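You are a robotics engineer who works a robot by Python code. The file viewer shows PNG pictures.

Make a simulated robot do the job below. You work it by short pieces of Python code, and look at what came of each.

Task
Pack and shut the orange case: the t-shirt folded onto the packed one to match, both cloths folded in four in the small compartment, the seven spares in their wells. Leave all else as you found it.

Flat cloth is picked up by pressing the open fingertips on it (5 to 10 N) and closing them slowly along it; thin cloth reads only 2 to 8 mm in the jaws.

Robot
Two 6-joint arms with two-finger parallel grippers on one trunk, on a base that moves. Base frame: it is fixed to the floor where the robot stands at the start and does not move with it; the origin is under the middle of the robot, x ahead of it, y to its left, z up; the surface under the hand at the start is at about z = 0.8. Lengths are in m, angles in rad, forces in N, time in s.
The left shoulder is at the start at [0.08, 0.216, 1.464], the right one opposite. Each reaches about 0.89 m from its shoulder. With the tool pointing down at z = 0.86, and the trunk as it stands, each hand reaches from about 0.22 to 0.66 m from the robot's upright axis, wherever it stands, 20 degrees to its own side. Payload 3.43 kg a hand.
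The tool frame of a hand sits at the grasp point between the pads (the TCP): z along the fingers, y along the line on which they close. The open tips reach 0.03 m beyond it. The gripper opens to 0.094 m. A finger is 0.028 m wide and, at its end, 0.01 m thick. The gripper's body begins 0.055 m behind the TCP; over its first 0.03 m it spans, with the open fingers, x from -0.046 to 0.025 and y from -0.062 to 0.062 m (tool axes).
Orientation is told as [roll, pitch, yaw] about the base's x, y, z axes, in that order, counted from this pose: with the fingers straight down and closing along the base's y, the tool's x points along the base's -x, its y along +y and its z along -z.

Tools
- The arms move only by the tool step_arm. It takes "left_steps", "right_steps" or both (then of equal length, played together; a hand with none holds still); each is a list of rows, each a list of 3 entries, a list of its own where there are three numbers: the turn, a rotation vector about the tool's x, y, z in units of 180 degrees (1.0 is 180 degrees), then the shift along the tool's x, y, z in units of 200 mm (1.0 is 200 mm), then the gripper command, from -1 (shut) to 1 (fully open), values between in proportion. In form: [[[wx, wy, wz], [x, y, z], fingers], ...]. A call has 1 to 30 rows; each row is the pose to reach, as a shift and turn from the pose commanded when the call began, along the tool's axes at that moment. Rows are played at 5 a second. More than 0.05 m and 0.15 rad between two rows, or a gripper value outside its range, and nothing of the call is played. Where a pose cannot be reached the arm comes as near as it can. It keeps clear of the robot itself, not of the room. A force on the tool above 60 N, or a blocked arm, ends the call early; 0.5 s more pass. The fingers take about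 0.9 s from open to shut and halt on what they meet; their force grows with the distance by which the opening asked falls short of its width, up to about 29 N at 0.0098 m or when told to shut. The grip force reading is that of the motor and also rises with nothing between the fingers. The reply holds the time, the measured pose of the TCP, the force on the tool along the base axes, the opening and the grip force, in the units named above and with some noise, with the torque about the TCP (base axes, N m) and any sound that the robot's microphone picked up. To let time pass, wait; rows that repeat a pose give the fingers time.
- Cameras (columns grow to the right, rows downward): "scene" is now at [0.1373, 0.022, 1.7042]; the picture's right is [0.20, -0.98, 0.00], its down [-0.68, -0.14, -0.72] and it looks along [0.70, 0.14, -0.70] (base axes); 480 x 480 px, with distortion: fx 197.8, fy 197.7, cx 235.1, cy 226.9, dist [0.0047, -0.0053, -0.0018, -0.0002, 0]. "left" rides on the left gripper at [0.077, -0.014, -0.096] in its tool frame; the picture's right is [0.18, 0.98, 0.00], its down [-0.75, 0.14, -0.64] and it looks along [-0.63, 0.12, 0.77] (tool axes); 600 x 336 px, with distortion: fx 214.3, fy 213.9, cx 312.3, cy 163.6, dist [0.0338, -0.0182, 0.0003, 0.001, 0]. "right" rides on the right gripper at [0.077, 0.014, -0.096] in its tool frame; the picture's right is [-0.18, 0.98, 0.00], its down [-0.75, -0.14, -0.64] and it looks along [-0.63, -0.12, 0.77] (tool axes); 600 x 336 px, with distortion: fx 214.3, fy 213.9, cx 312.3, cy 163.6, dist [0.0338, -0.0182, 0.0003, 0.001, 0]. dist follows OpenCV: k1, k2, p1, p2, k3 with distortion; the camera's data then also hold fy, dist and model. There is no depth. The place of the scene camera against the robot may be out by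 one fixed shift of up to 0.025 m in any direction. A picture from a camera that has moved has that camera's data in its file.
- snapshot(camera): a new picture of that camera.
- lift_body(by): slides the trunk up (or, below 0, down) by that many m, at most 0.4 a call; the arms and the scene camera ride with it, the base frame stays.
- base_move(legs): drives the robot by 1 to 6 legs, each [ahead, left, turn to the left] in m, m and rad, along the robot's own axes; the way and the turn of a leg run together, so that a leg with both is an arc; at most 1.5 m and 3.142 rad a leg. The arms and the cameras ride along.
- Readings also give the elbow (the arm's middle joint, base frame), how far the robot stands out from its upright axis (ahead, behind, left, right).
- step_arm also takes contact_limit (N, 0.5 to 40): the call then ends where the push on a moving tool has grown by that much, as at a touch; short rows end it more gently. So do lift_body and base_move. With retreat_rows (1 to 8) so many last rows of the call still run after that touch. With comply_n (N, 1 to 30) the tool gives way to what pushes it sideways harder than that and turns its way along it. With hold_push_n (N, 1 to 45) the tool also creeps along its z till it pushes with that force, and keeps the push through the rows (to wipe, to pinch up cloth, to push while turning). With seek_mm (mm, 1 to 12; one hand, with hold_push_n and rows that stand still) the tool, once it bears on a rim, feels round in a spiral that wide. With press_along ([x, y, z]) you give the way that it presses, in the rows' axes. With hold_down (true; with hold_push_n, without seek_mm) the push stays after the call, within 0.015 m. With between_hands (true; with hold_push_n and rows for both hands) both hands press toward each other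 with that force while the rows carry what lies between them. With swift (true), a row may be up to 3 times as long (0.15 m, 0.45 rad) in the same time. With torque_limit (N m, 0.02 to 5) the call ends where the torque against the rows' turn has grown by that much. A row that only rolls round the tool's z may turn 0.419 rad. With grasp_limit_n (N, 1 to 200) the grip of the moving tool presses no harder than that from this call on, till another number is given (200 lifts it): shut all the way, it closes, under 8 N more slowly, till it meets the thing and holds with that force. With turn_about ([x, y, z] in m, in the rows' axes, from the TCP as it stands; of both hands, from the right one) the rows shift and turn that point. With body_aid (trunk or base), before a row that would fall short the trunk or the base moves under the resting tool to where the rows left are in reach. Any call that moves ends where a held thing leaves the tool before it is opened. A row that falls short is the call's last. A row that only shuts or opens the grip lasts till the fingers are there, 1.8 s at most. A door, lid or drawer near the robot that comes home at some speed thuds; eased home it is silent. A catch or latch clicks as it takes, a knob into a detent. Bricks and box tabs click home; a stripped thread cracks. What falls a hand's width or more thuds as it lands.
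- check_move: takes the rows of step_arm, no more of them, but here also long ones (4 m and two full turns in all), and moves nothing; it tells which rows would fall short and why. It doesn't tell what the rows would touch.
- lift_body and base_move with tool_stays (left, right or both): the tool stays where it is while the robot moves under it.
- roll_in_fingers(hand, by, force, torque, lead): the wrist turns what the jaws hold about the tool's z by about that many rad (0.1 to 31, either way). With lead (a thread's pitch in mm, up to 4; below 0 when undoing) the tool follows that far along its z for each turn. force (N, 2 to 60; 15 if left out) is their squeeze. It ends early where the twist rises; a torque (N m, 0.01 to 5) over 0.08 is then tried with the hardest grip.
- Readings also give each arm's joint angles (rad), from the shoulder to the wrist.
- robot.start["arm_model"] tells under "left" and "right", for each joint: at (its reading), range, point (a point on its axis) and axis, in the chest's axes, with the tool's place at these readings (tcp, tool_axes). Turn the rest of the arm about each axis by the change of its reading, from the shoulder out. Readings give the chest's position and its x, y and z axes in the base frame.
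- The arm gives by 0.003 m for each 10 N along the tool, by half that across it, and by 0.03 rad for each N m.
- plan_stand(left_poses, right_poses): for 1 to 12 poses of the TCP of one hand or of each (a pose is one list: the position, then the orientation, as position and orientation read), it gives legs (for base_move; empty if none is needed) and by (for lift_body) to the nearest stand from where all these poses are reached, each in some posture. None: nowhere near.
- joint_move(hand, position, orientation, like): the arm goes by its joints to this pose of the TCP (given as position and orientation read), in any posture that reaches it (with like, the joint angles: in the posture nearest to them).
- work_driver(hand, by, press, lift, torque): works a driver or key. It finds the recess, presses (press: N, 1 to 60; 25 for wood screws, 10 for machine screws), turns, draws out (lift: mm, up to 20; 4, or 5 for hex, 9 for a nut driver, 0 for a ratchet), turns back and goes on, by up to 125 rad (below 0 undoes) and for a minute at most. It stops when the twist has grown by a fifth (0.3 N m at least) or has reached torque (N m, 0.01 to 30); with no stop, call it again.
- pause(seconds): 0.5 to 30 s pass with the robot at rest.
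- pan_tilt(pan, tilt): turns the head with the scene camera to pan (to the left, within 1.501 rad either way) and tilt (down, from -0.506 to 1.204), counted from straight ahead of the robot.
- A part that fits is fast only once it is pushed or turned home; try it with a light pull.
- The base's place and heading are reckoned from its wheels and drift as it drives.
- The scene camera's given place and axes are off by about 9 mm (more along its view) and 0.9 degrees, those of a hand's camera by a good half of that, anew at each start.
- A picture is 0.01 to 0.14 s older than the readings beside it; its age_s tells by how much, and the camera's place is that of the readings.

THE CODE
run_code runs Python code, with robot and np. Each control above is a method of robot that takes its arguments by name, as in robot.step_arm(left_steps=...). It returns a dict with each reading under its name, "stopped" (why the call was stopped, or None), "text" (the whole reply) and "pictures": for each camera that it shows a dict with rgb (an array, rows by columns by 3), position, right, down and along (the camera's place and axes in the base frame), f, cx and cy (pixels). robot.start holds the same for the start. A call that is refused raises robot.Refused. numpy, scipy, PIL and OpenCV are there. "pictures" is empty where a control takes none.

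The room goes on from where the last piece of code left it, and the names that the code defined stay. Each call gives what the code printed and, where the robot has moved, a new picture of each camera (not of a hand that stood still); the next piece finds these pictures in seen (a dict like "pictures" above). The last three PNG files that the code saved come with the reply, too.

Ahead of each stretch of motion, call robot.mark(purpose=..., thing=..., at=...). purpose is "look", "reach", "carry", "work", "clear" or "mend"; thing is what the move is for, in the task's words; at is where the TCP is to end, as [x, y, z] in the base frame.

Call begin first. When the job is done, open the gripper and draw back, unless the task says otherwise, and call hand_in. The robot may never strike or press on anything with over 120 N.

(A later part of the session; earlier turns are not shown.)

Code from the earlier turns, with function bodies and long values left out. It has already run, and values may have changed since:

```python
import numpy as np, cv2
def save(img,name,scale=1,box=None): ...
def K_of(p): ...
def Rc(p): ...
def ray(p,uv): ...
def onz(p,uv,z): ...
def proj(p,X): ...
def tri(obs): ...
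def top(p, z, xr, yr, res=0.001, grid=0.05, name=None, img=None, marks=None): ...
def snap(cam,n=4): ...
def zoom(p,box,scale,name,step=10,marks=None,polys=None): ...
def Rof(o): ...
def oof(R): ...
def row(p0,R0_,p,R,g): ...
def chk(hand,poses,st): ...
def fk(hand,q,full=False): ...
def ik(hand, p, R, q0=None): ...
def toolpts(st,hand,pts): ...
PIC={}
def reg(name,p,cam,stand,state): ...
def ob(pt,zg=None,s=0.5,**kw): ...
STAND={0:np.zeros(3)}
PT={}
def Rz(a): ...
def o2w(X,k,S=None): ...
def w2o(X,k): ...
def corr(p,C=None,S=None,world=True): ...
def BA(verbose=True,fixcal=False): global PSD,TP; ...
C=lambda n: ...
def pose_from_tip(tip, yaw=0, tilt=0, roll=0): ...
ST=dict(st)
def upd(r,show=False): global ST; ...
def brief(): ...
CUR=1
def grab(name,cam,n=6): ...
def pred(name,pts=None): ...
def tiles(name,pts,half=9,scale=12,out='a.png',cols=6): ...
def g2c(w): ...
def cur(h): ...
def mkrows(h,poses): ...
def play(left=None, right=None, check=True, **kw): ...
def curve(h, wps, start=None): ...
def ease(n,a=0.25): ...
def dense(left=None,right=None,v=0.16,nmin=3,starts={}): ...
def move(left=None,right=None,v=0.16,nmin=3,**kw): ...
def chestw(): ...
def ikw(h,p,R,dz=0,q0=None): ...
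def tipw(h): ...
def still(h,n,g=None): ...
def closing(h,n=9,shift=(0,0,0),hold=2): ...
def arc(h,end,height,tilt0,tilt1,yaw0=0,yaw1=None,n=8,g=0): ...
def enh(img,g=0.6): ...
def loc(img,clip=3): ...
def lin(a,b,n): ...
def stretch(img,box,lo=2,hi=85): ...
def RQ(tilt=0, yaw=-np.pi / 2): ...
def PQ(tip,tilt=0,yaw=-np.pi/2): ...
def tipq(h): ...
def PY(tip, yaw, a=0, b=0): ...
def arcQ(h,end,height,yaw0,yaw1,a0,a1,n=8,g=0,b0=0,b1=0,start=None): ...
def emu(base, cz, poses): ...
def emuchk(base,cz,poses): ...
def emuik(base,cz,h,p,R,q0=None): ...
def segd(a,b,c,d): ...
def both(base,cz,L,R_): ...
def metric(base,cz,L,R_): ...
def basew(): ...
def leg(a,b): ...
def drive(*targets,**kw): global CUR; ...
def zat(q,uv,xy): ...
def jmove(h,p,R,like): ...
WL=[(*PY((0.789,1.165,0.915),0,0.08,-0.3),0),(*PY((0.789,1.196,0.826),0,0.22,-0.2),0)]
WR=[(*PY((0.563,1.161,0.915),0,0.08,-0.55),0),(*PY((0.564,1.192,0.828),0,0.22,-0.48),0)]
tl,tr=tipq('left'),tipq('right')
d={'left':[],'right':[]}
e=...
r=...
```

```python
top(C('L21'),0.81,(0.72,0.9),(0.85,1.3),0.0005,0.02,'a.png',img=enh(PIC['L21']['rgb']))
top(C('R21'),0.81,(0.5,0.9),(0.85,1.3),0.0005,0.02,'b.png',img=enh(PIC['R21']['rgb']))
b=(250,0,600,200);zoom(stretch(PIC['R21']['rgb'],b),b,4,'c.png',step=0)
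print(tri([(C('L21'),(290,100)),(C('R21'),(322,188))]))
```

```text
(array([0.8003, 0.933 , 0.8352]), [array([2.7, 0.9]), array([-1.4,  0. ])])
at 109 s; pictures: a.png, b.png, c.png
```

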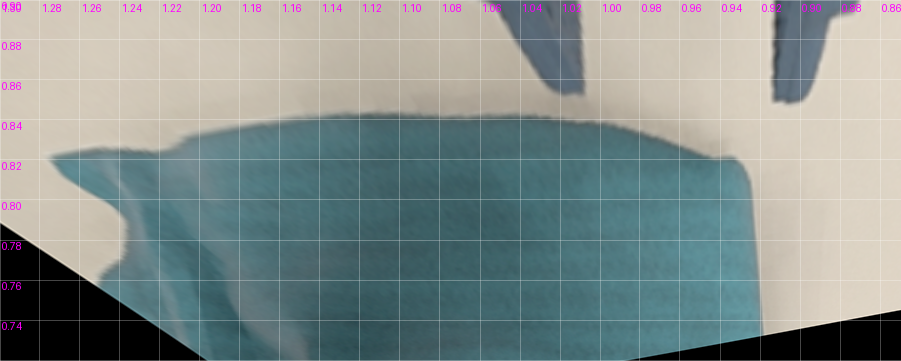

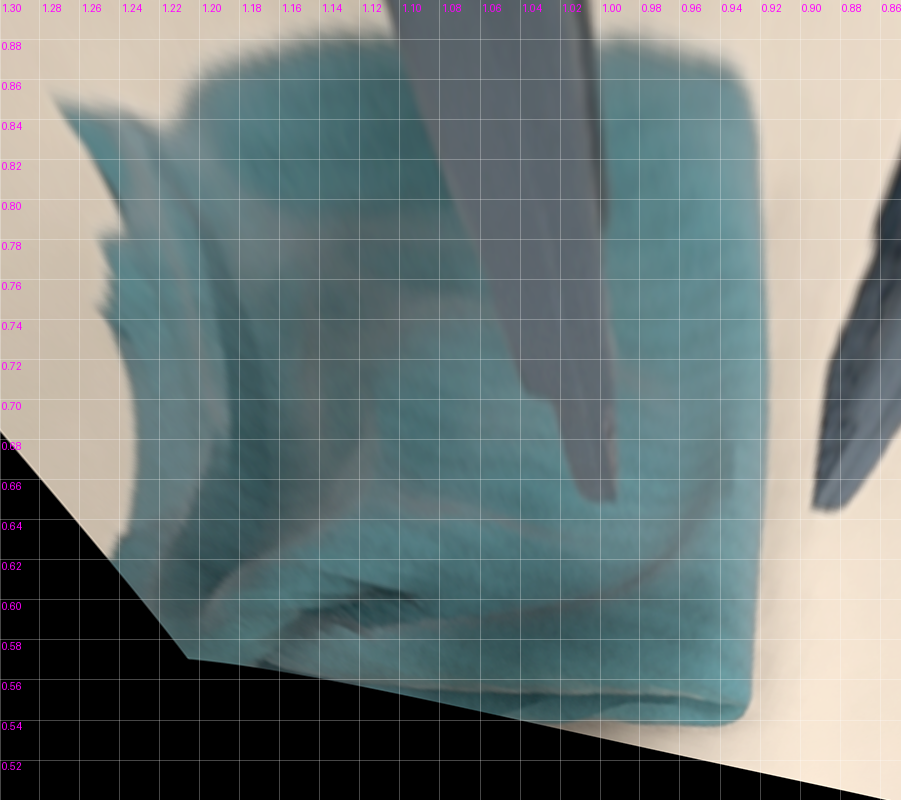

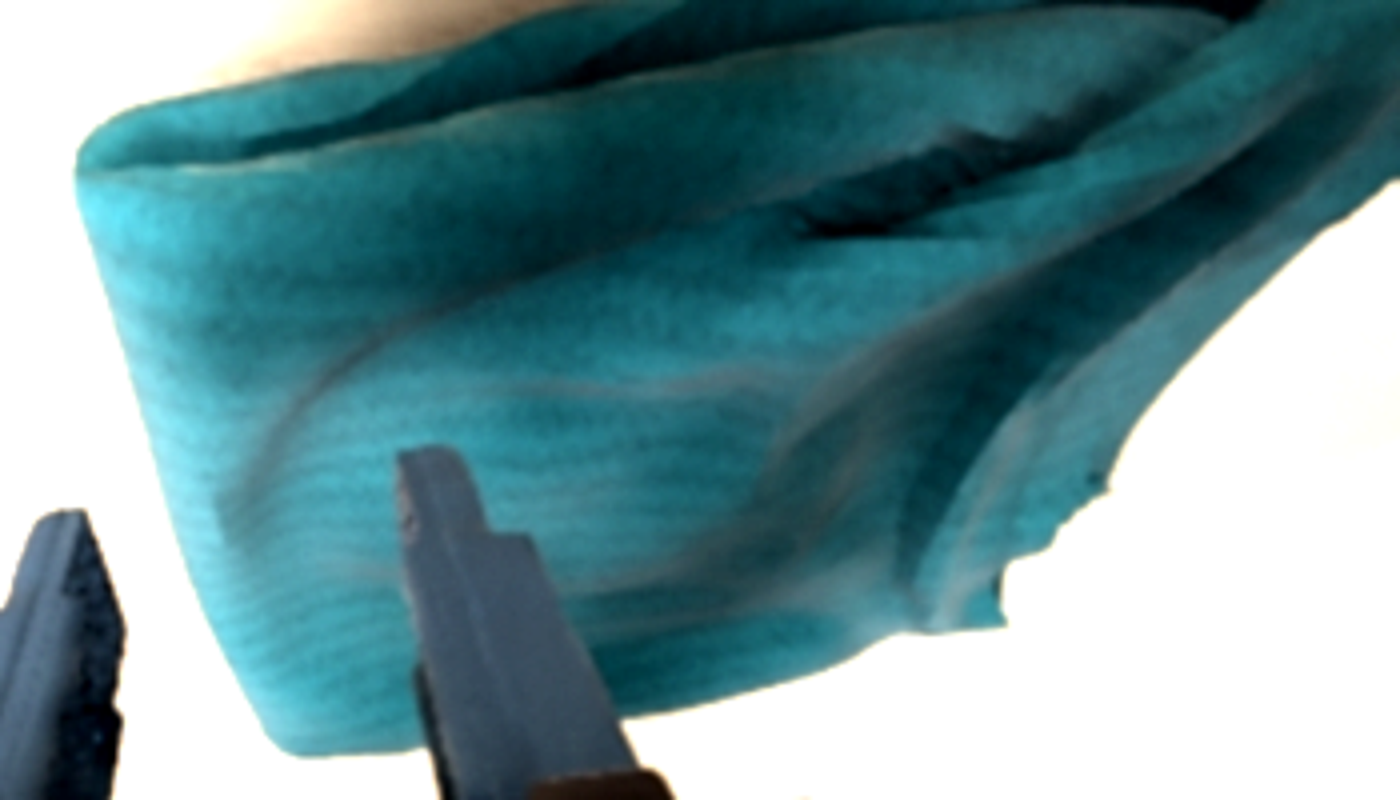

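```python
gL=PY((0.783,0.935,0.811),0,-0.09,-0.2);gR=PY((0.568,0.936,0.812),0,-0.09,-0.25)
print(both(basew(),ST['chest position'][2],gL,gR))
robot.mark(purpose="reach",thing="t-shirt, folded edge",at=[float(a) for a in w2o(gL[0],CUR)])
r=move(left=[(gL[0]+[0,0,0.035],gL[1],0.055),(*gL,0.055)],right=[(gR[0]+[0,0,0.035],gR[1],0.055),(*gR,0.055)],v=0.1);brief()
r=play(left=still('left',4),right=still('right',4),hold_push_n=7);brief();print(tipq('left'),tipq('right'))
b=(150,0,470,200);save(enh(snap('left',3)['rgb']),'a.png',3,b);save(enh(snap('right',3)['rgb']),'b.png',3,b)
```

```text
eL 0.000 eR 0.000 sep 0.135 qL [-0.09  0.57  1.01 -0.19 -1.47  0.64] qR [-0.65  0.23  1.53  0.06 -1.5   0.12] elz 1.07 1.02
left [0.7651 0.937  0.8414] [ 0.092 -0.202 -0.005] F [1.6, -0.2, 1.3] gap 0.0547 0.3 el [0.465, 1.103, 1.07]
right [0.5493 0.9348 0.8419] [ 0.091 -0.251 -0.009] F [1.5, 0.7, 3.0] gap 0.0553 0.1 el [0.182, 0.876, 1.015]
t 110.3 base [0.1043, 1.0889, -0.536] chest [0.1069, 1.0866, 1.36]
left [0.766  0.9374 0.8375] [ 0.094 -0.204 -0.005] F [0.4, 0.5, 4.4] gap 0.0547 0.1 el [0.466, 1.103, 1.071]
right [0.5493 0.9347 0.8391] [ 0.092 -0.251 -0.009] F [0.9, 0.8, 4.4] gap 0.0554 0.6 el [0.182, 0.875, 1.015]
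t 111.4 base [0.1043, 1.0889, -0.536] chest [0.1062, 1.0867, 1.36]
[0.7837 0.9376 0.8078] [0.5684 0.938  0.8097]
at 111 s; pictures: scene, right, left, a.png, b.png
```

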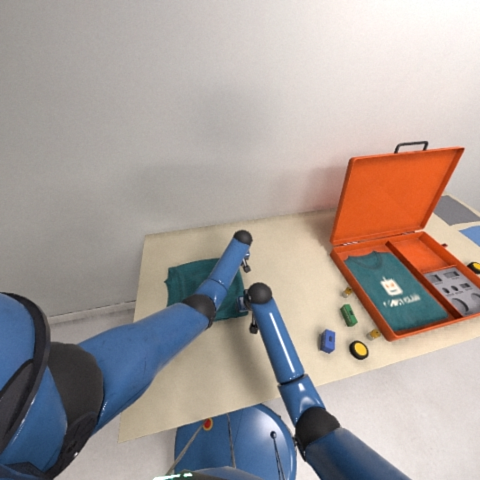

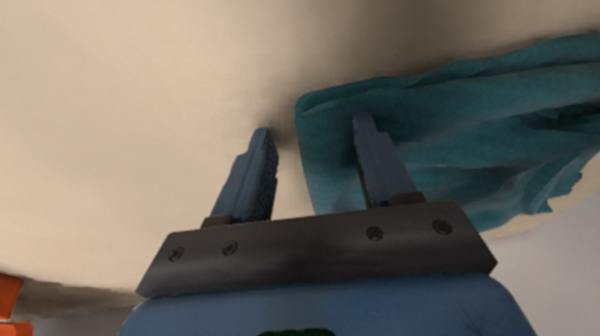

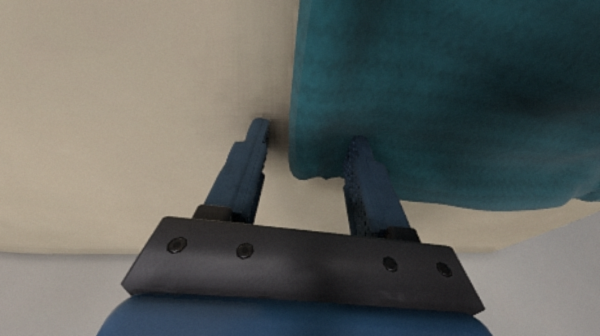

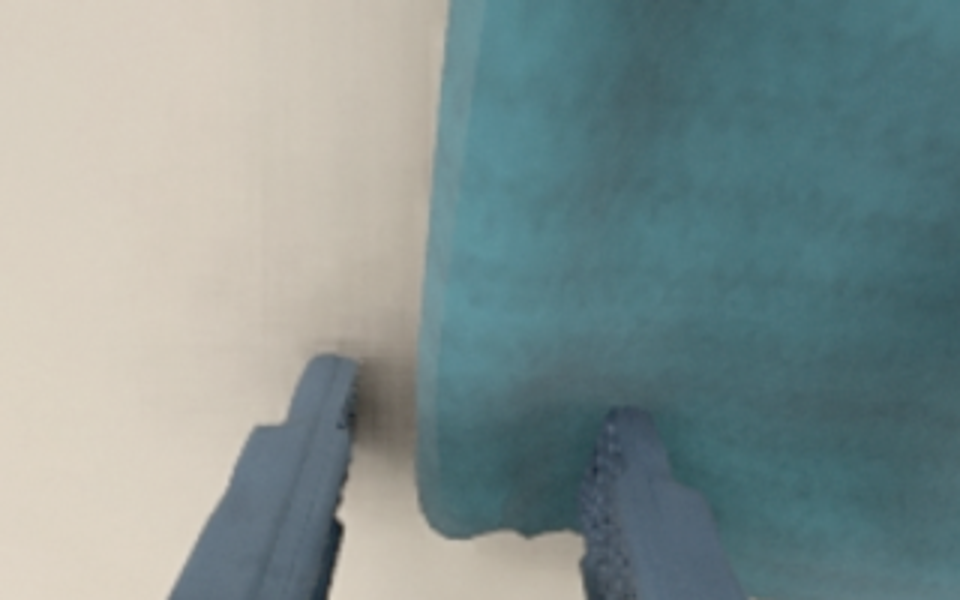

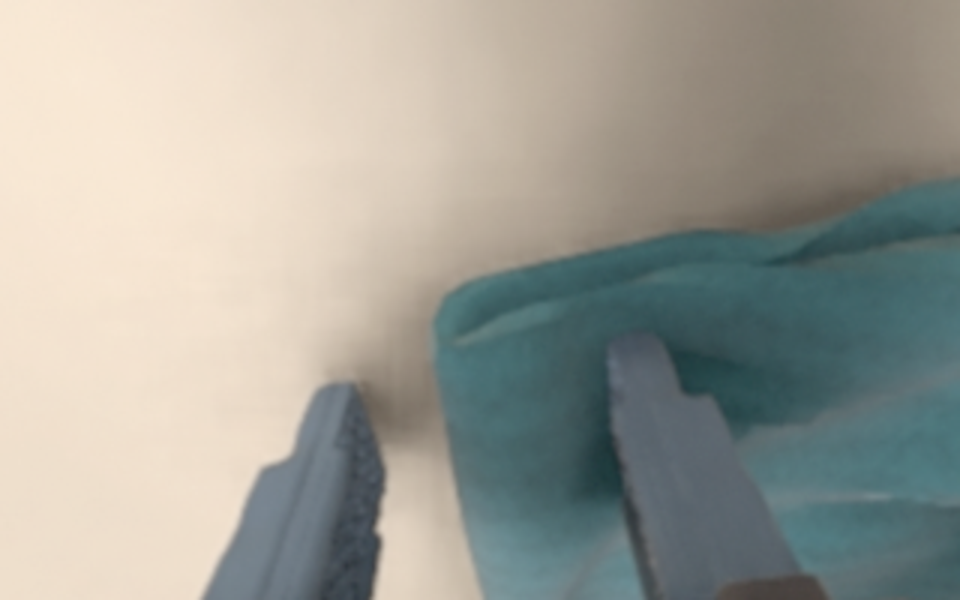

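```python
robot.mark(purpose="work",thing="t-shirt, pinch the folded edge",at=[float(a) for a in ST['left_position']])
r=play(left=still('left',1)+closing('left',9,shift=(0,0.021,0),hold=4),right=still('right',1)+closing('right',9,shift=(0,0.021,0),hold=4),hold_push_n=7)
brief();print(tipq('left'),tipq('right'),[l for l in r['text'].split('\n') if 'reach' in l])
b=(150,0,470,200);save(enh(snap('left',3)['rgb']),'a.png',3,b);save(enh(snap('right',3)['rgb']),'b.png',3,b)
```

```text
left [0.7661 0.9574 0.8407] [ 0.084 -0.204 -0.002] F [0.9, -1.3, 8.3] gap 0.0092 27.7 el [0.459, 1.1161, 1.062]
right [0.5496 0.9558 0.8403] [ 0.091 -0.253 -0.009] F [0.8, -2.0, 7.9] gap 0.0074 26.2 el [0.185, 0.882, 1.017]
t 114.7 base [0.1043, 1.0889, -0.536] chest [0.1057, 1.0866, 1.36]
[0.7841 0.9573 0.8109] [0.5691 0.959  0.8109] []
at 115 s; pictures: scene, right, left, a.png, b.png
```

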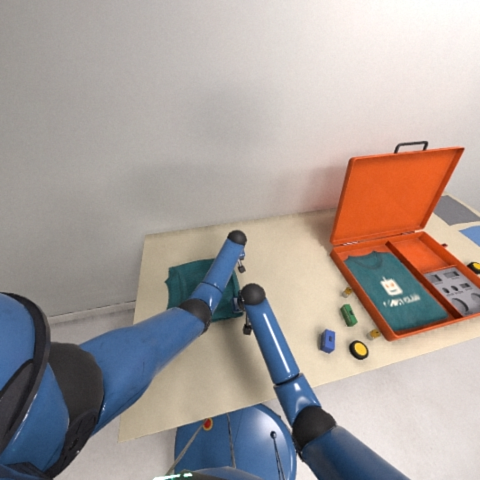

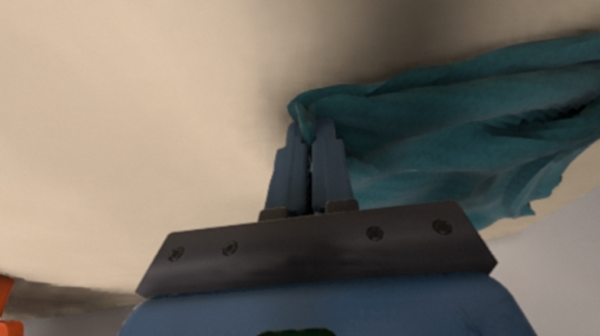

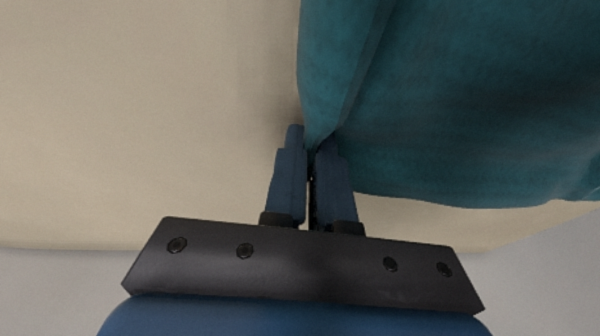

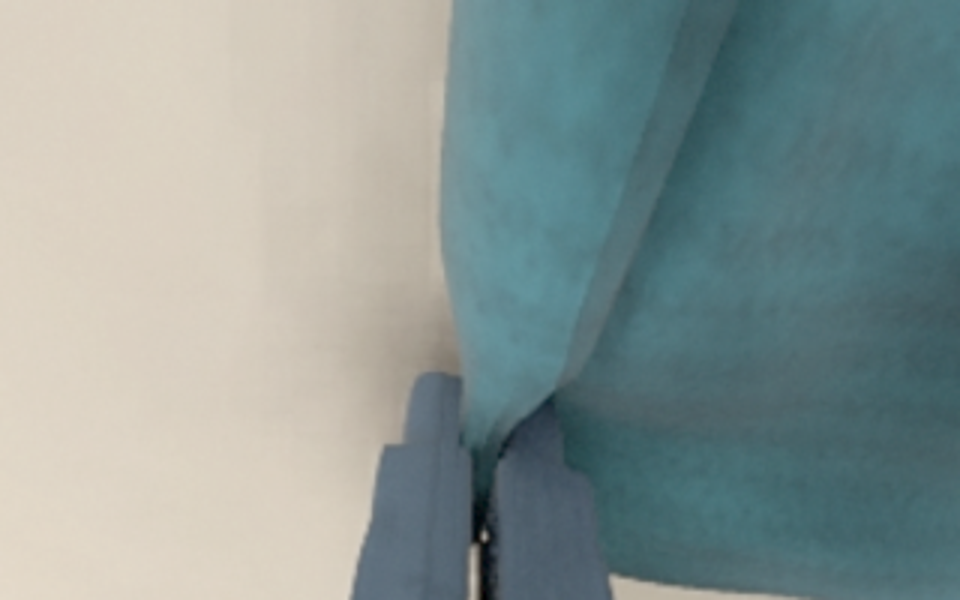

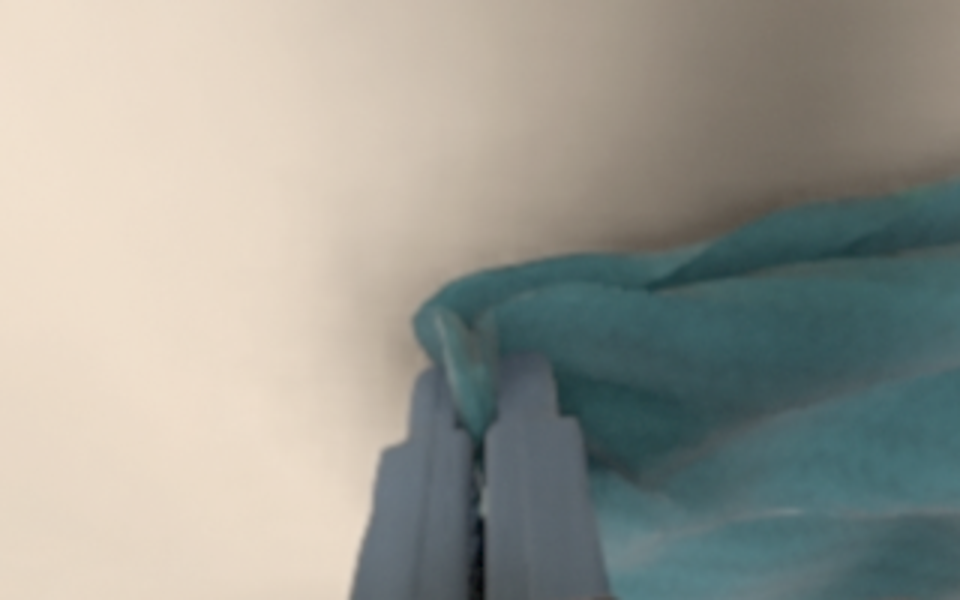

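```python
brief()
tl,tr=tipq('left'),tipq('right');HW=np.linalg.norm((tl-tr)[:2])/2;c0=(tl+tr)/2;B=basew();print(HW,c0,B)
def pair(c,yaw,a,bl=0,br=0,hw=None):
    u=np.array([np.cos(yaw),np.sin(yaw),0])*(hw or HW);c=np.array(c,float)
    return PY(c+u,yaw,a,bl),PY(c-u,yaw,a,br)
cE=np.r_[B[:2]+0.55*np.array([np.cos(B[2]),np.sin(B[2])]),1.24];yE=np.pi/2+B[2]
plan=[(c0+[0,0.005,0.145],0,-0.09,-0.2,-0.25),((c0[0],c0[1]+0.005,1.06),0,0.0,-0.2,-0.25),((c0[0]-0.005,c0[1]-0.005,1.15),0.05,0.12,-0.22,-0.3),
      (np.r_[(0.55*c0+0.45*cE)[:2],1.21],yE*0.5,0.4,-0.2,-0.25),(cE,yE,0.6,0,0)]
for w in plan: print(both(B,1.505,*pair(*w)))
print(emuchk(B,1.505,{'left':[pair(*w)[0] for w in plan],'right':[pair(*w)[1] for w in plan]}))
BC=(0.06,0.287,0)
for c,a in[((0.61,0.287,1.24),0.6),((0.715,0.287,1.14),0.55),((0.55,0.287,1.0),0.4),((0.385,0.287,0.83),0.25)]:
    for cz in(1.505,):print(both(BC,cz,*pair(c,np.pi/2,a)))
```

```text
left [0.7661 0.9574 0.8407] [ 0.084 -0.204 -0.002] F [0.9, -1.3, 8.3] gap 0.0092 27.7 el [0.459, 1.1161, 1.062]
right [0.5496 0.9558 0.8403] [ 0.091 -0.253 -0.009] F [0.8, -2.0, 7.9] gap 0.0074 26.2 el [0.185, 0.882, 1.017]
t 114.7 base [0.1043, 1.0889, -0.536] chest [0.1057, 1.0866, 1.36]
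0.10751980398058696 [0.6766 0.9582 0.8109] [ 0.1181  1.096  -0.5506]
eL 0.000 eR 0.000 sep 0.127 qL [-0.04  0.51  1.11 -0.19 -1.5   0.59] qR [-0.71  0.25  1.5   0.05 -1.49  0.18] elz 1.21 1.16
eL 0.000 eR 0.000 sep 0.113 qL [-0.01  0.51  1.44 -0.11 -1.78  0.53] qR [-0.76  0.32  1.74 -0.05 -1.81  0.19] elz 1.21 1.17
eL 0.000 eR 0.006 sep 0.123 qL [ 0.01  0.55  1.67 -0.03 -1.97  0.59] qR [-0.79  0.39  1.92 -0.19 -2.01  0.06] elz 1.22 1.18
eL 0.004 eR 0.022 sep 0.201 qL [-0.05  0.45  2.01 -0.01 -2.01  1.15] qR [-0.6   0.32  2.17 -0.26 -2.01 -0.69] elz 1.20 1.17
eL 0.004 eR 0.004 sep 0.215 qL [-0.31  0.35  2.25 -0.19 -2.01  1.75] qR [-0.31  0.35  2.25 -0.19 -2.01 -1.4 ] elz 1.18 1.18
right hand would fall short: row 3, 4, 5 (row 3: joint 5 at its end (1 is at the shoulder); short by 0.007 m and 0.0 rad; the last pose is in reach with the trunk moved by 0.05 m; with body_aid the robot looks for a place from which the rows are in reach)
eL 0.004 eR 0.004 sep 0.215 qL [-0.31  0.35  2.25 -0.19 -2.01  1.75] qR [-0.31  0.35  2.25 -0.19 -2.01 -1.4 ] elz 1.18 1.18
eL 0.000 eR 0.000 sep 0.215 qL [-0.23  0.42  1.75 -0.12 -1.64  1.76] qR [-0.23  0.42  1.75 -0.12 -1.64 -1.38] elz 1.19 1.19
eL 0.000 eR 0.000 sep 0.215 qL [-0.33 -0.03  1.96 -0.13 -1.54  1.88] qR [-0.33 -0.03  1.96 -0.13 -1.54 -1.26] elz 1.14 1.14
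eL 0.000 eR 0.000 sep 0.215 qL [-0.52 -0.35  1.74 -0.13 -1.17  2.13] qR [-0.52 -0.35  1.74 -0.13 -1.17 -1.01] elz 1.15 1.15
at 115 s; pictures: scene
```

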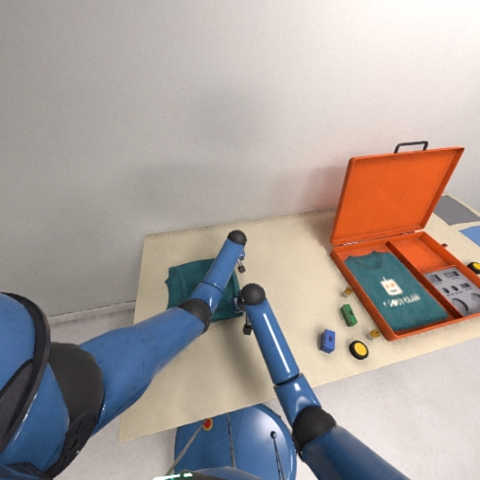

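```python
plan=[(c0+[0,0.005,0.145],0,-0.09,-0.2,-0.25),((c0[0],c0[1]+0.005,1.06),0,0.03,-0.22,-0.28),((c0[0]-0.005,c0[1]-0.005,1.15),0.05,0.2,-0.3,-0.42),
      (np.r_[(0.55*c0+0.45*cE)[:2],1.21],yE*0.5,0.52,-0.28,-0.4),(cE,yE,0.74,0,0)]
for w in plan: print(both(B,1.505,*pair(*w)))
t=emuchk(B,1.505,{'left':[pair(*w)[0] for w in plan],'right':[pair(*w)[1] for w in plan]});print(t)
if 'every row' in t:
    robot.mark(purpose="carry",thing="folded t-shirt",at=[float(a) for a in w2o(pair(*plan[-1])[0][0],CUR)])
    r=upd(robot.lift_body(by=0.143));brief()
    if not r['stopped']:
        r=move(left=[(*pair(*w)[0],0) for w in plan[1:]],right=[(*pair(*w)[1],0) for w in plan[1:]],v=0.15);brief()
```

```text
eL 0.000 eR 0.000 sep 0.127 qL [-0.04  0.51  1.11 -0.19 -1.5   0.59] qR [-0.71  0.25  1.5   0.05 -1.49  0.18] elz 1.21 1.16
eL 0.000 eR 0.000 sep 0.113 qL [-0.    0.49  1.48 -0.09 -1.76  0.53] qR [-0.78  0.3   1.75 -0.09 -1.79  0.19] elz 1.20 1.17
eL 0.000 eR 0.000 sep 0.126 qL [ 0.02  0.48  1.76 -0.   -1.88  0.61] qR [-0.84  0.32  1.99 -0.29 -1.92  0.04] elz 1.20 1.17
eL 0.000 eR 0.000 sep 0.208 qL [-0.07  0.37  2.1  -0.05 -1.89  1.18] qR [-0.6   0.24  2.28 -0.25 -1.9  -0.73] elz 1.18 1.16
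eL 0.000 eR 0.000 sep 0.215 qL [-0.33  0.26  2.32 -0.23 -1.86  1.75] qR [-0.33  0.26  2.32 -0.23 -1.86 -1.39] elz 1.16 1.16
every row is in reach
left [0.7657 0.9589 0.9793] [ 0.087 -0.199 -0.003] F [1.6, 0.0, -0.7] gap 0.009 26.7 el [0.459, 1.117, 1.203]
right [0.5497 0.9561 0.9796] [ 0.091 -0.248 -0.009] F [1.1, 0.4, -0.9] gap 0.0074 25.3 el [0.185, 0.882, 1.159]
t 117.0 base [0.1043, 1.0889, -0.536] chest [0.1074, 1.0866, 1.5023]
left [0.6142 0.9092 1.2627] [-0.742 -0.005  1.037] F [2.7, 0.8, -1.6] gap 0.0084 24.6 el [0.368, 1.131, 1.162]
right [0.5048 0.7255 1.2633] [-0.742 -0.002  1.035] F [3.1, 1.4, 1.3] gap 0.0071 24.8 el [0.193, 0.835, 1.162]
t 122.0 base [0.1043, 1.0889, -0.536] chest [0.1072, 1.0863, 1.5024]
at 122 s; pictures: scene, right, left
```

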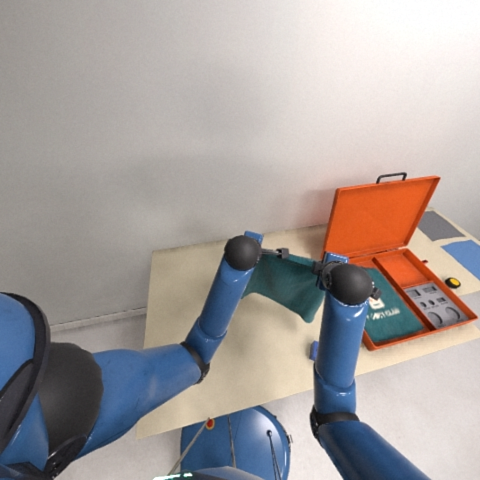

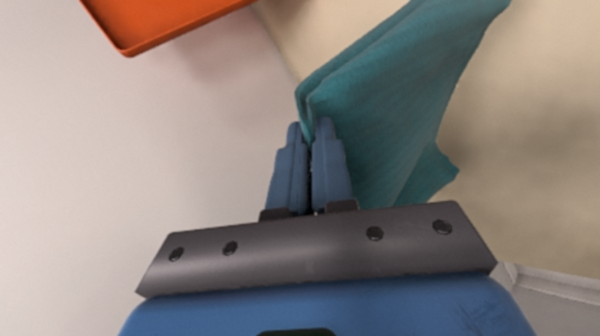

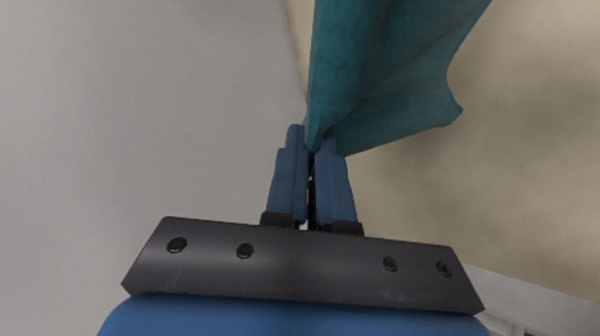

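```python
grab('S22','scene',8);grab('L22','left',4);grab('R22','right',4)
print(tipq('left'),tipq('right'))
print(tri([(C('L22'),(463,110)),(C('R22'),(458.5,174))]))
b=(220,230,360,340);zoom(enh(PIC['S22']['rgb']),b,8,'a.png')
save(enh(PIC['L22']['rgb']),'b.png',3,(250,0,550,230));save(enh(PIC['R22']['rgb']),'c.png',3,(250,0,550,230))
```

```text
[0.643  0.8983 1.2402] [0.5309 0.7161 1.2408]
(array([0.6024, 0.941 , 0.9719]), [array([1. , 0.5]), array([-0.9, -0.3])])
at 123 s; pictures: a.png, b.png, c.png
```

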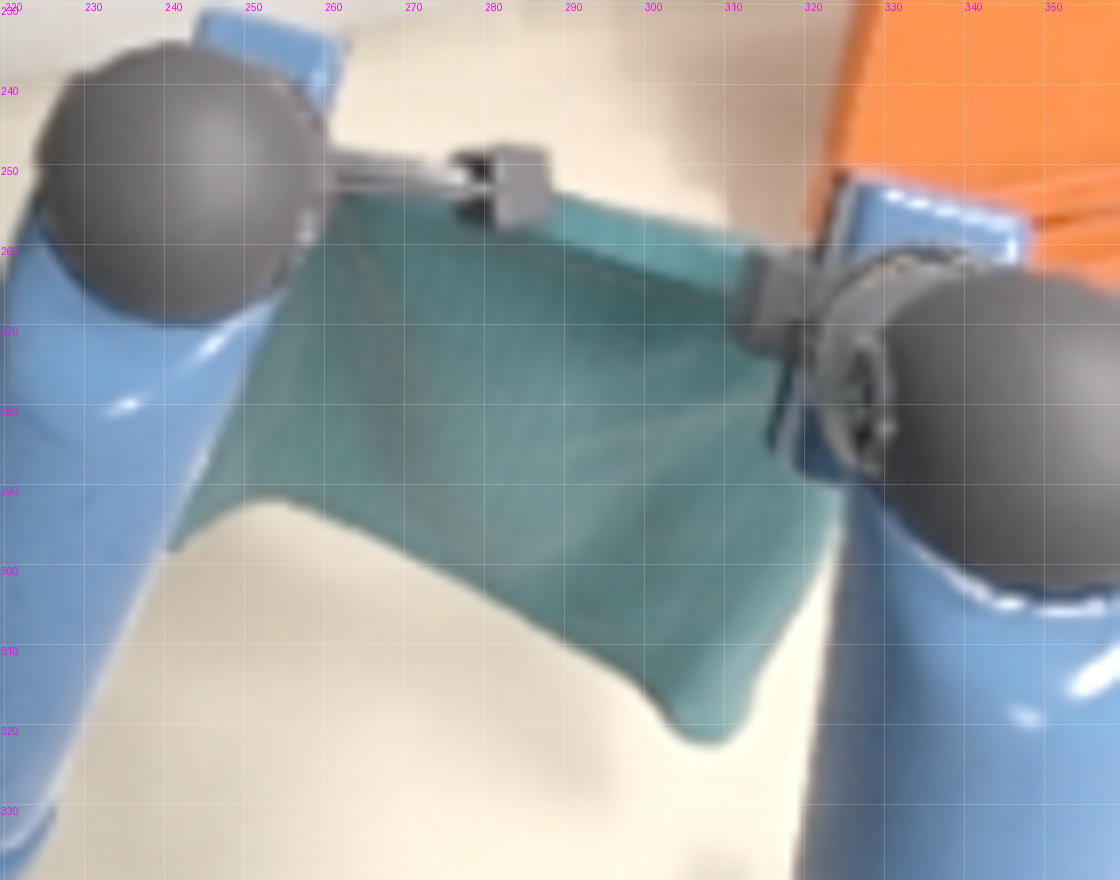

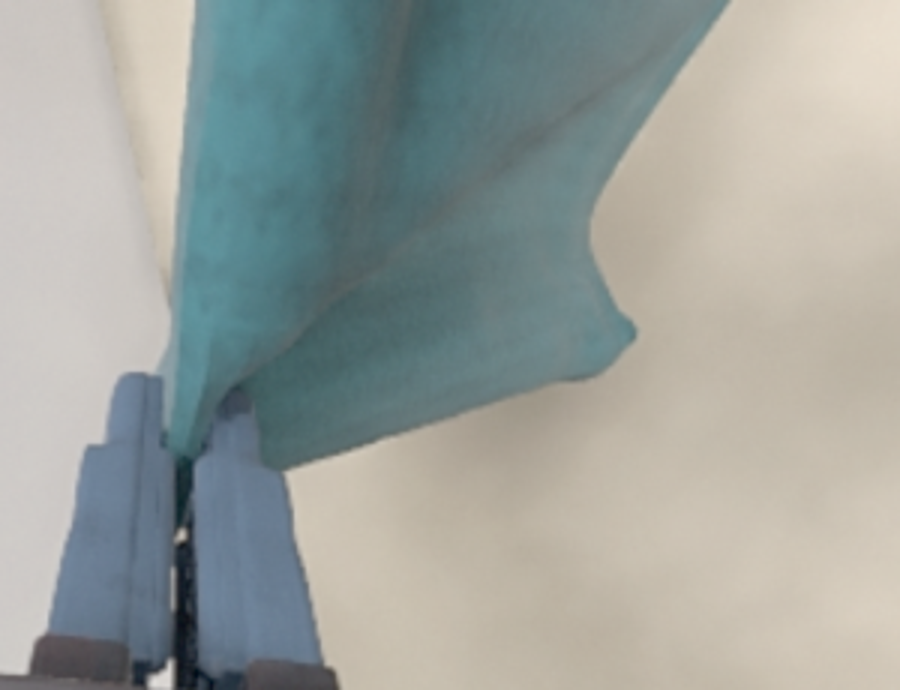

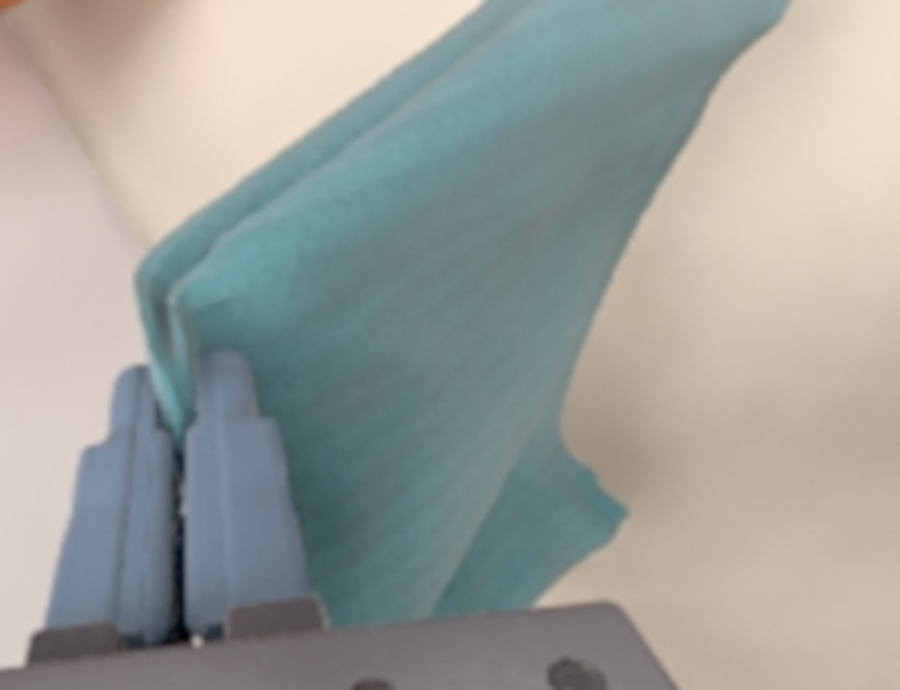

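```python
robot.mark(purpose="carry",thing="folded t-shirt to the case",at=[0.6,0.39,1.26])
r=drive((0.06,0.287,0.0));brief()
upd(robot.pan_tilt(pan=0.0,tilt=0.8))
grab('S23','scene',8);grab('L23','left',4);grab('R23','right',4)
print(tipq('left'),tipq('right'))
tiles('S23',pred('S23',['tab fl','motL','motR','pk neck l','pk neck r','handle l','handle r','tab nr','bl fl','gr nl','bl nl','bl nr','gr nr','gr fl','wheel1 top','tab2 nr']),out='a.png')
top(C('S23'),0.81,(0.2,0.9),(-0.2,0.8),0.001,0.05,'c.png',img=enh(PIC['S23']['rgb'],0.8))
```

```text
base now [ 0.0529  0.2627 -0.0166] stand 5
left [0.5756 0.3612 1.2631] [-0.744 -0.005  1.569] F [0.9, 1.3, 0.1] gap 0.0083 25.0 el [0.251, 0.429, 1.162]
right [0.5748 0.1471 1.263 ] [-0.743 -0.002  1.567] F [1.7, 2.6, 3.4] gap 0.0071 25.1 el [0.25, 0.084, 1.162]
t 128.2 base [0.0513, 0.2547, -0.002] chest [0.0492, 0.2564, 1.5024]
[0.5993 0.3623 1.2407] [0.5952 0.148  1.2407]
at 130 s; pictures: scene, right, left, t.png, a.png, c.png
```

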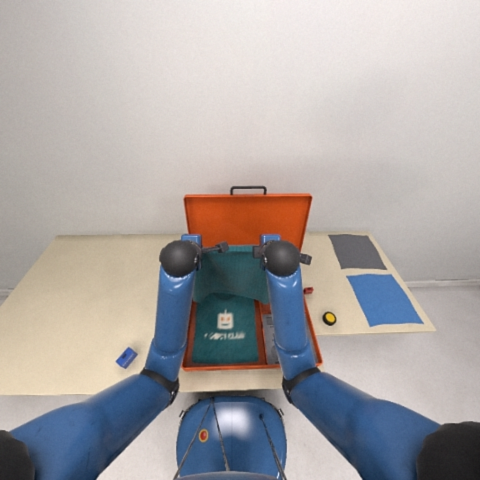

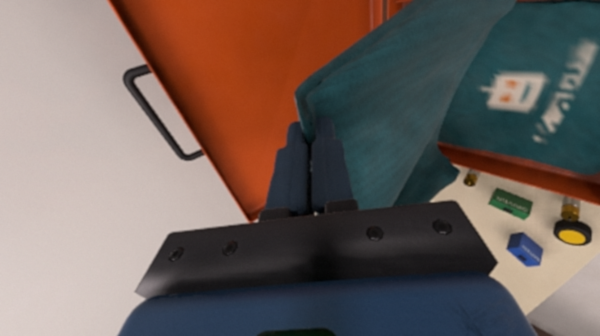

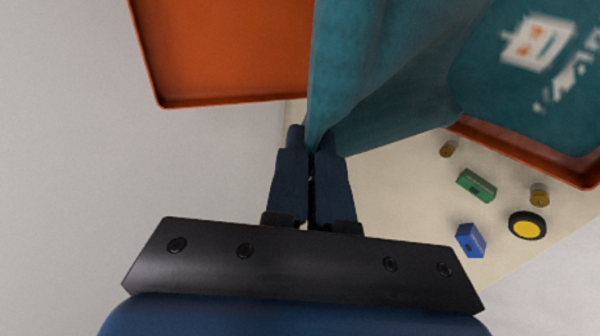

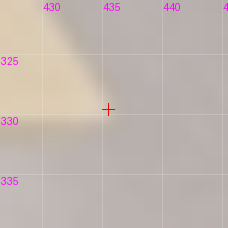

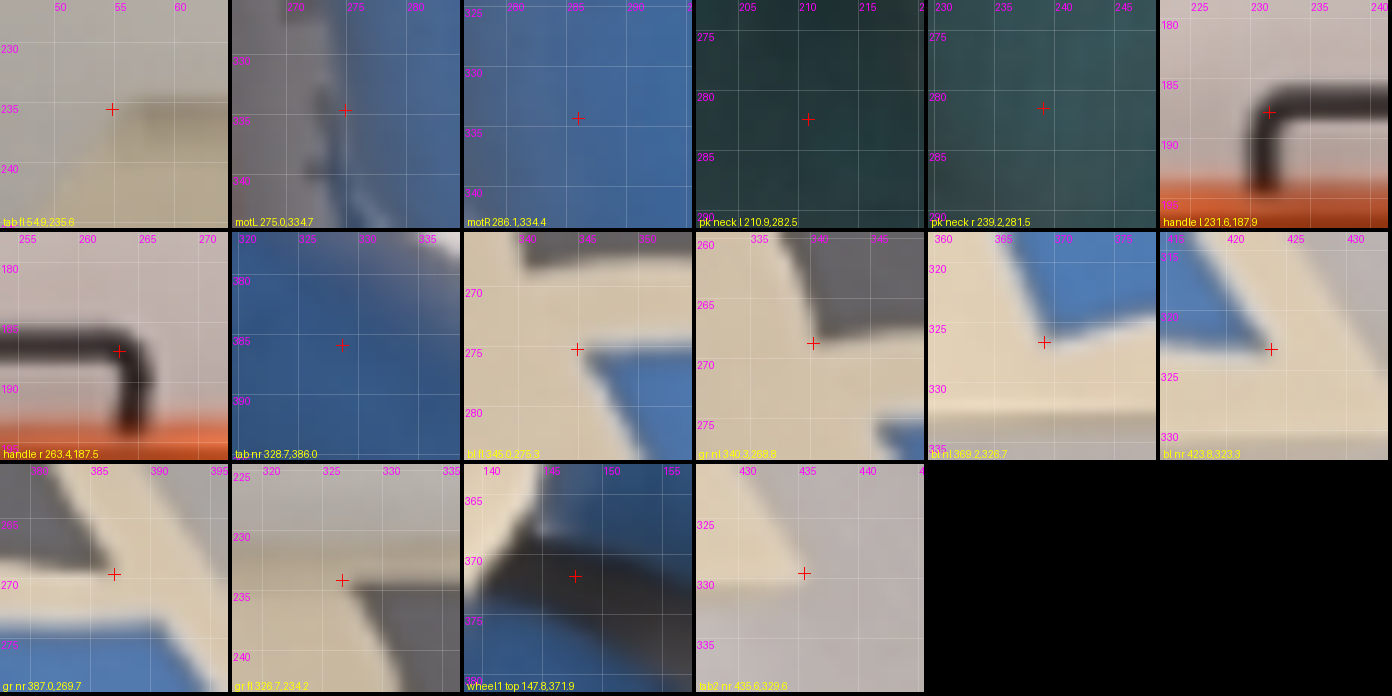

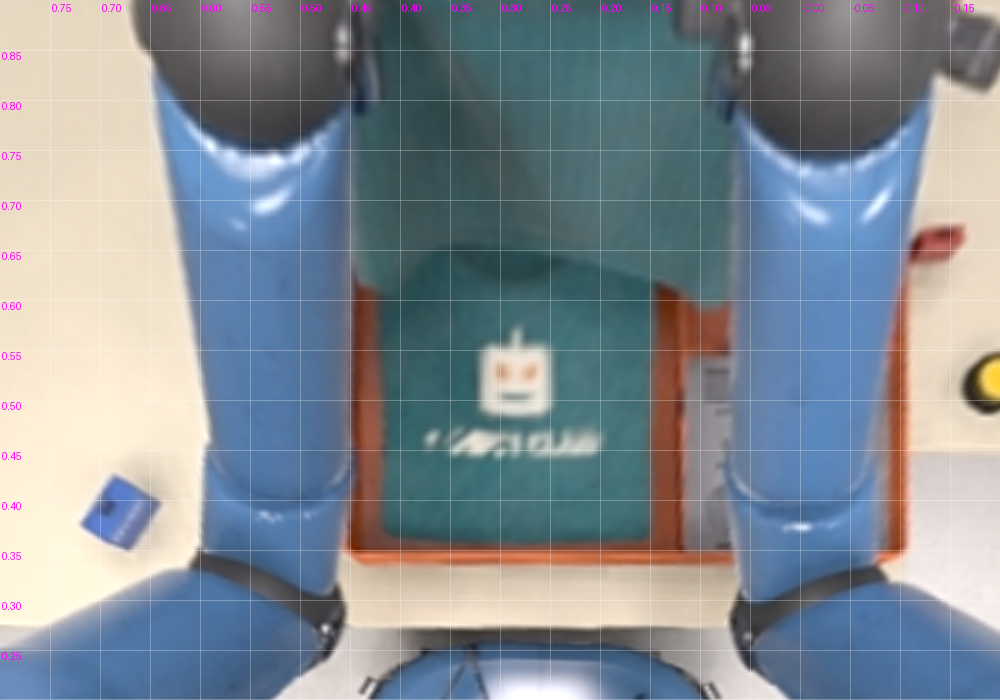

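```python
ob('handle l',S23=(231.9,187.6),s=0.7);ob('handle r',S23=(264.3,187.6),s=0.7);ob('bl fl',S23=(345.3,275.4));ob('gr nl',S23=(340.3,268.8));ob('bl nl',S23=(369.2,326.9));ob('bl nr',S23=(423.8,323.5));ob('gr nr',S23=(387,269.7));ob('gr fl',S23=(327,234.3));ob('tab2 nr',S23=(436.3,330.3),s=0.8)
BA(False);print(STAND[CUR],basew())
print('packed near corners',onz(C('S23'),[(191.5,361),(259.3,361.5)],0.815),'far',PT['pk neck l'],PT['pk neck r'])
YC=0.286
plan=[((0.68,YC,1.215),0.68),((0.713,YC,1.165),0.6),((0.711,YC,1.125),0.58),((0.66,YC,1.078),0.52),((0.55,YC,0.985),0.42),((0.46,YC,0.89),0.33),((0.425,YC,0.842),0.3)]
WL=[(*pair(c,np.pi/2,a)[0],0) for c,a in plan];WR=[(*pair(c,np.pi/2,a)[1],0) for c,a in plan]
robot.mark(purpose="carry",thing="folded t-shirt onto the packed one",at=[float(a) for a in w2o(WL[-1][0],CUR)])
r=move(left=WL,right=WR,v=0.13);brief()
if r:
  grab('S24','scene',8);grab('L24','left',4);grab('R24','right',4)
  top(C('S24'),0.825,(0.28,0.82),(0.0,0.56),0.0006,0.05,'c.png',img=enh(PIC['S24']['rgb'],0.7))
  save(enh(PIC['L24']['rgb']),'a.png',2,(0,0,600,240));save(enh(PIC['R24']['rgb']),'b.png',2,(0,0,600,240))
```

```text
[ 0.0002  0.0067 -0.0115] [ 0.0515  0.2615 -0.0135]
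packed near corners [[0.3646 0.4153 0.815 ]
 [0.3564 0.146  0.815 ]] far [0.7139 0.3593 0.8044] [0.7152 0.211  0.8057]
left [0.4141 0.3909 0.8727] [-0.307  0.     1.583] F [3.9, 1.7, 3.1] gap 0.0083 25.2 el [0.061, 0.498, 1.146]
right [0.4166 0.1765 0.8723] [-0.307 -0.002  1.58 ] F [2.8, 3.2, 6.8] gap 0.0071 25.6 el [0.087, 0.018, 1.142]
t 134.9 base [0.0514, 0.2548, -0.002] chest [0.0485, 0.2576, 1.5025]
at 135 s; pictures: scene, right, left, c.png, a.png, b.png
```

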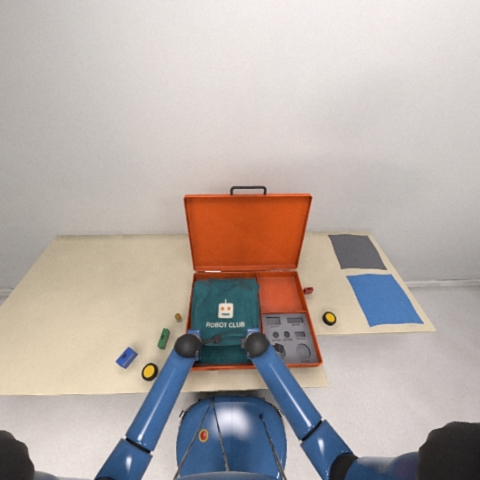

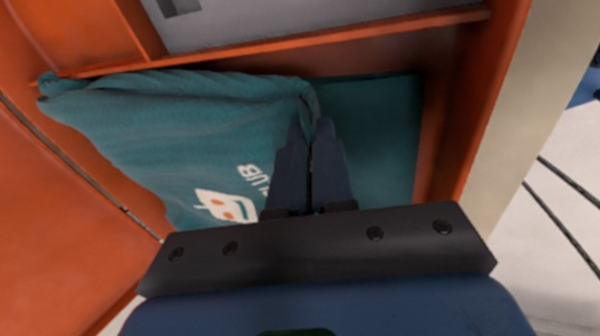

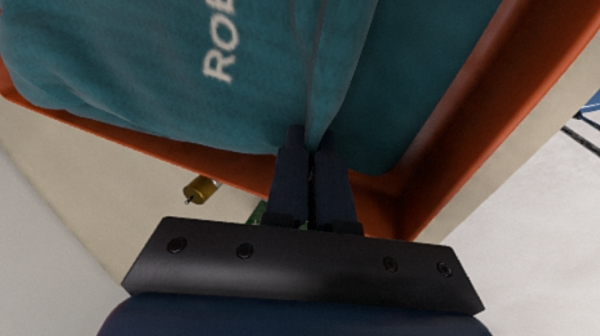

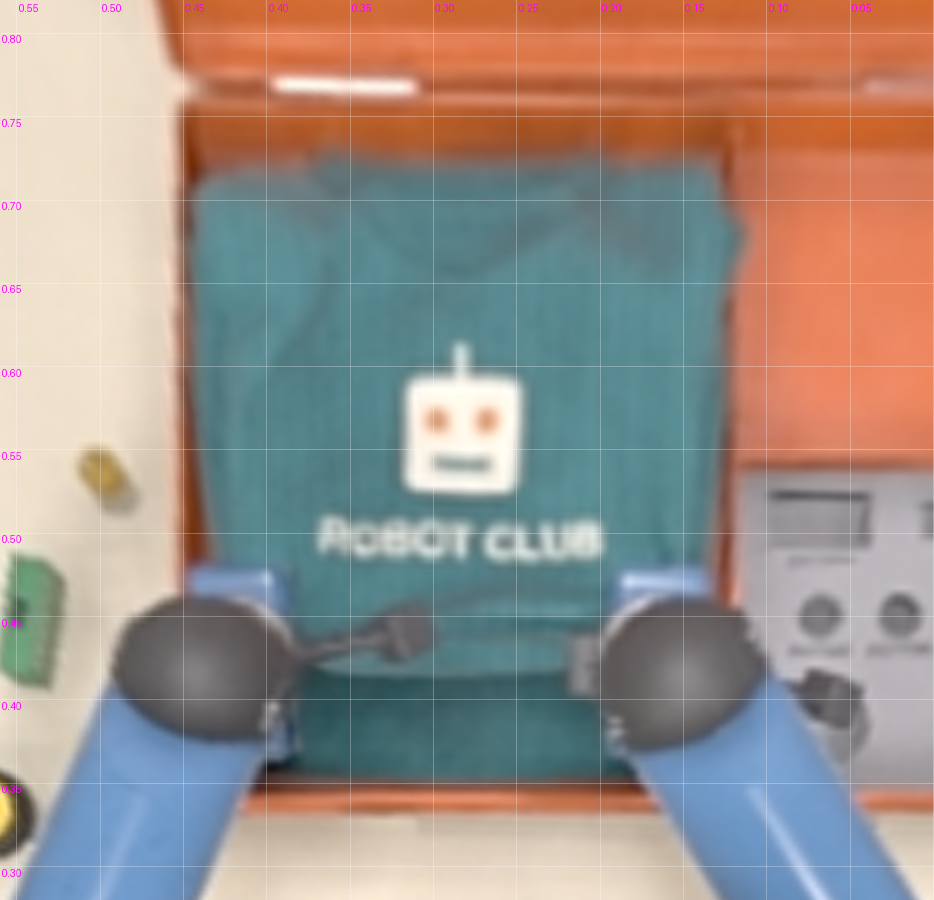

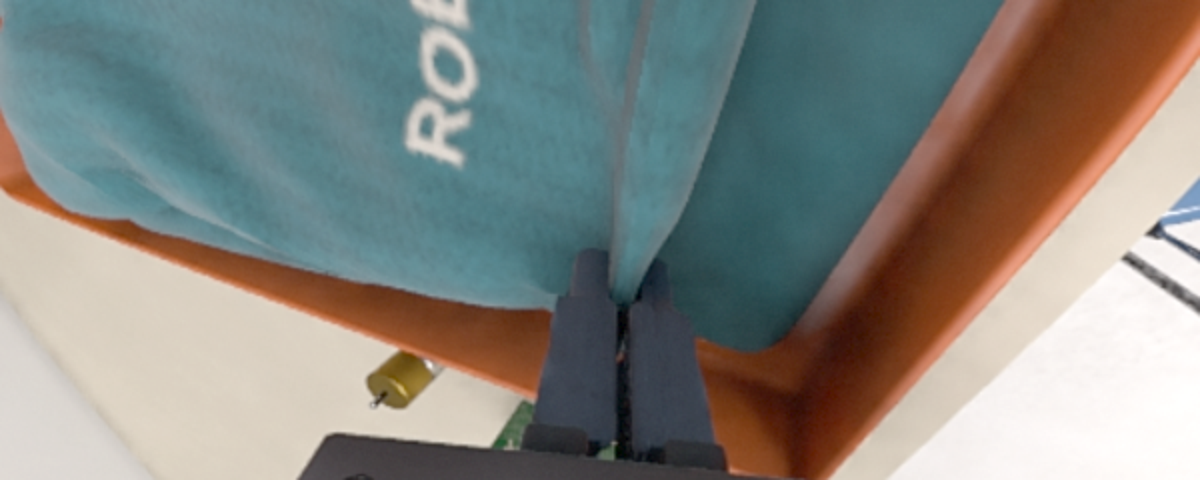

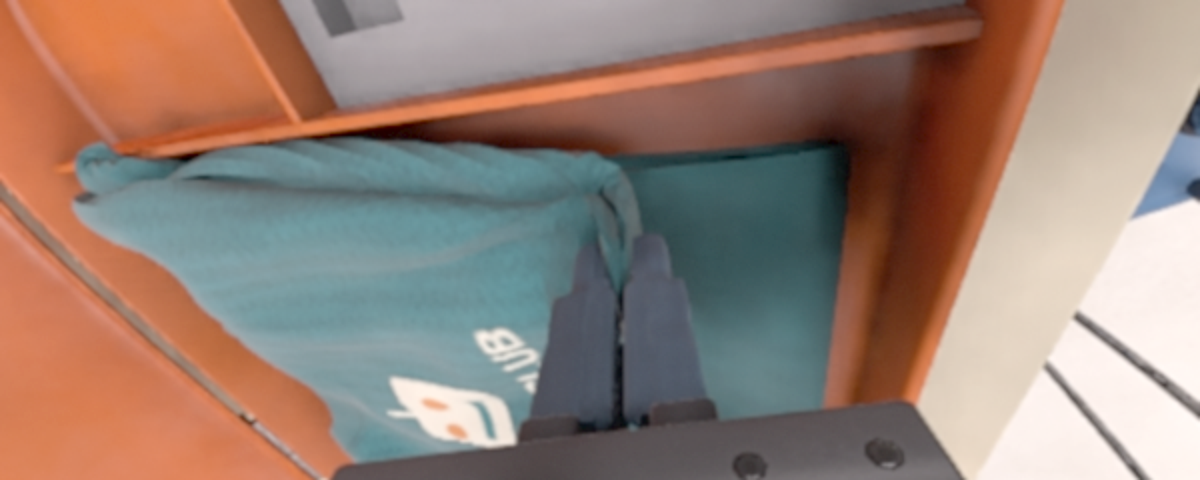

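```python
plan=[((0.408,YC+0.003,0.842),0.3),((0.394,YC+0.004,0.836),0.3)]
WL=[(*pair(c,np.pi/2,a)[0],0) for c,a in plan];WR=[(*pair(c,np.pi/2,a)[1],0) for c,a in plan]
r=move(left=WL,right=WR,v=0.04);brief()
if r:
  grab('S25','scene',10);grab('L25','left',4);grab('R25','right',4)
  top(C('S25'),0.835,(0.28,0.82),(0.0,0.56),0.0006,0.05,'c.png',img=enh(PIC['S25']['rgb'],0.7))
  save(enh(PIC['L25']['rgb']),'a.png',2,(0,0,600,240));save(enh(PIC['R25']['rgb']),'b.png',4,(0,0,330,240))
```

```text
left [0.3857 0.3944 0.8686] [-0.311  0.     1.579] F [6.6, 0.7, 10.1] gap 0.0087 26.0 el [0.038, 0.51, 1.152]
right [0.3877 0.1797 0.8679] [-0.307  0.     1.587] F [6.2, 2.9, 10.9] gap 0.0077 26.8 el [0.072, 0.003, 1.145]
t 136.4 base [0.0514, 0.2548, -0.002] chest [0.0486, 0.2574, 1.5026]
at 136 s; pictures: scene, right, left, c.png, a.png, b.png
```

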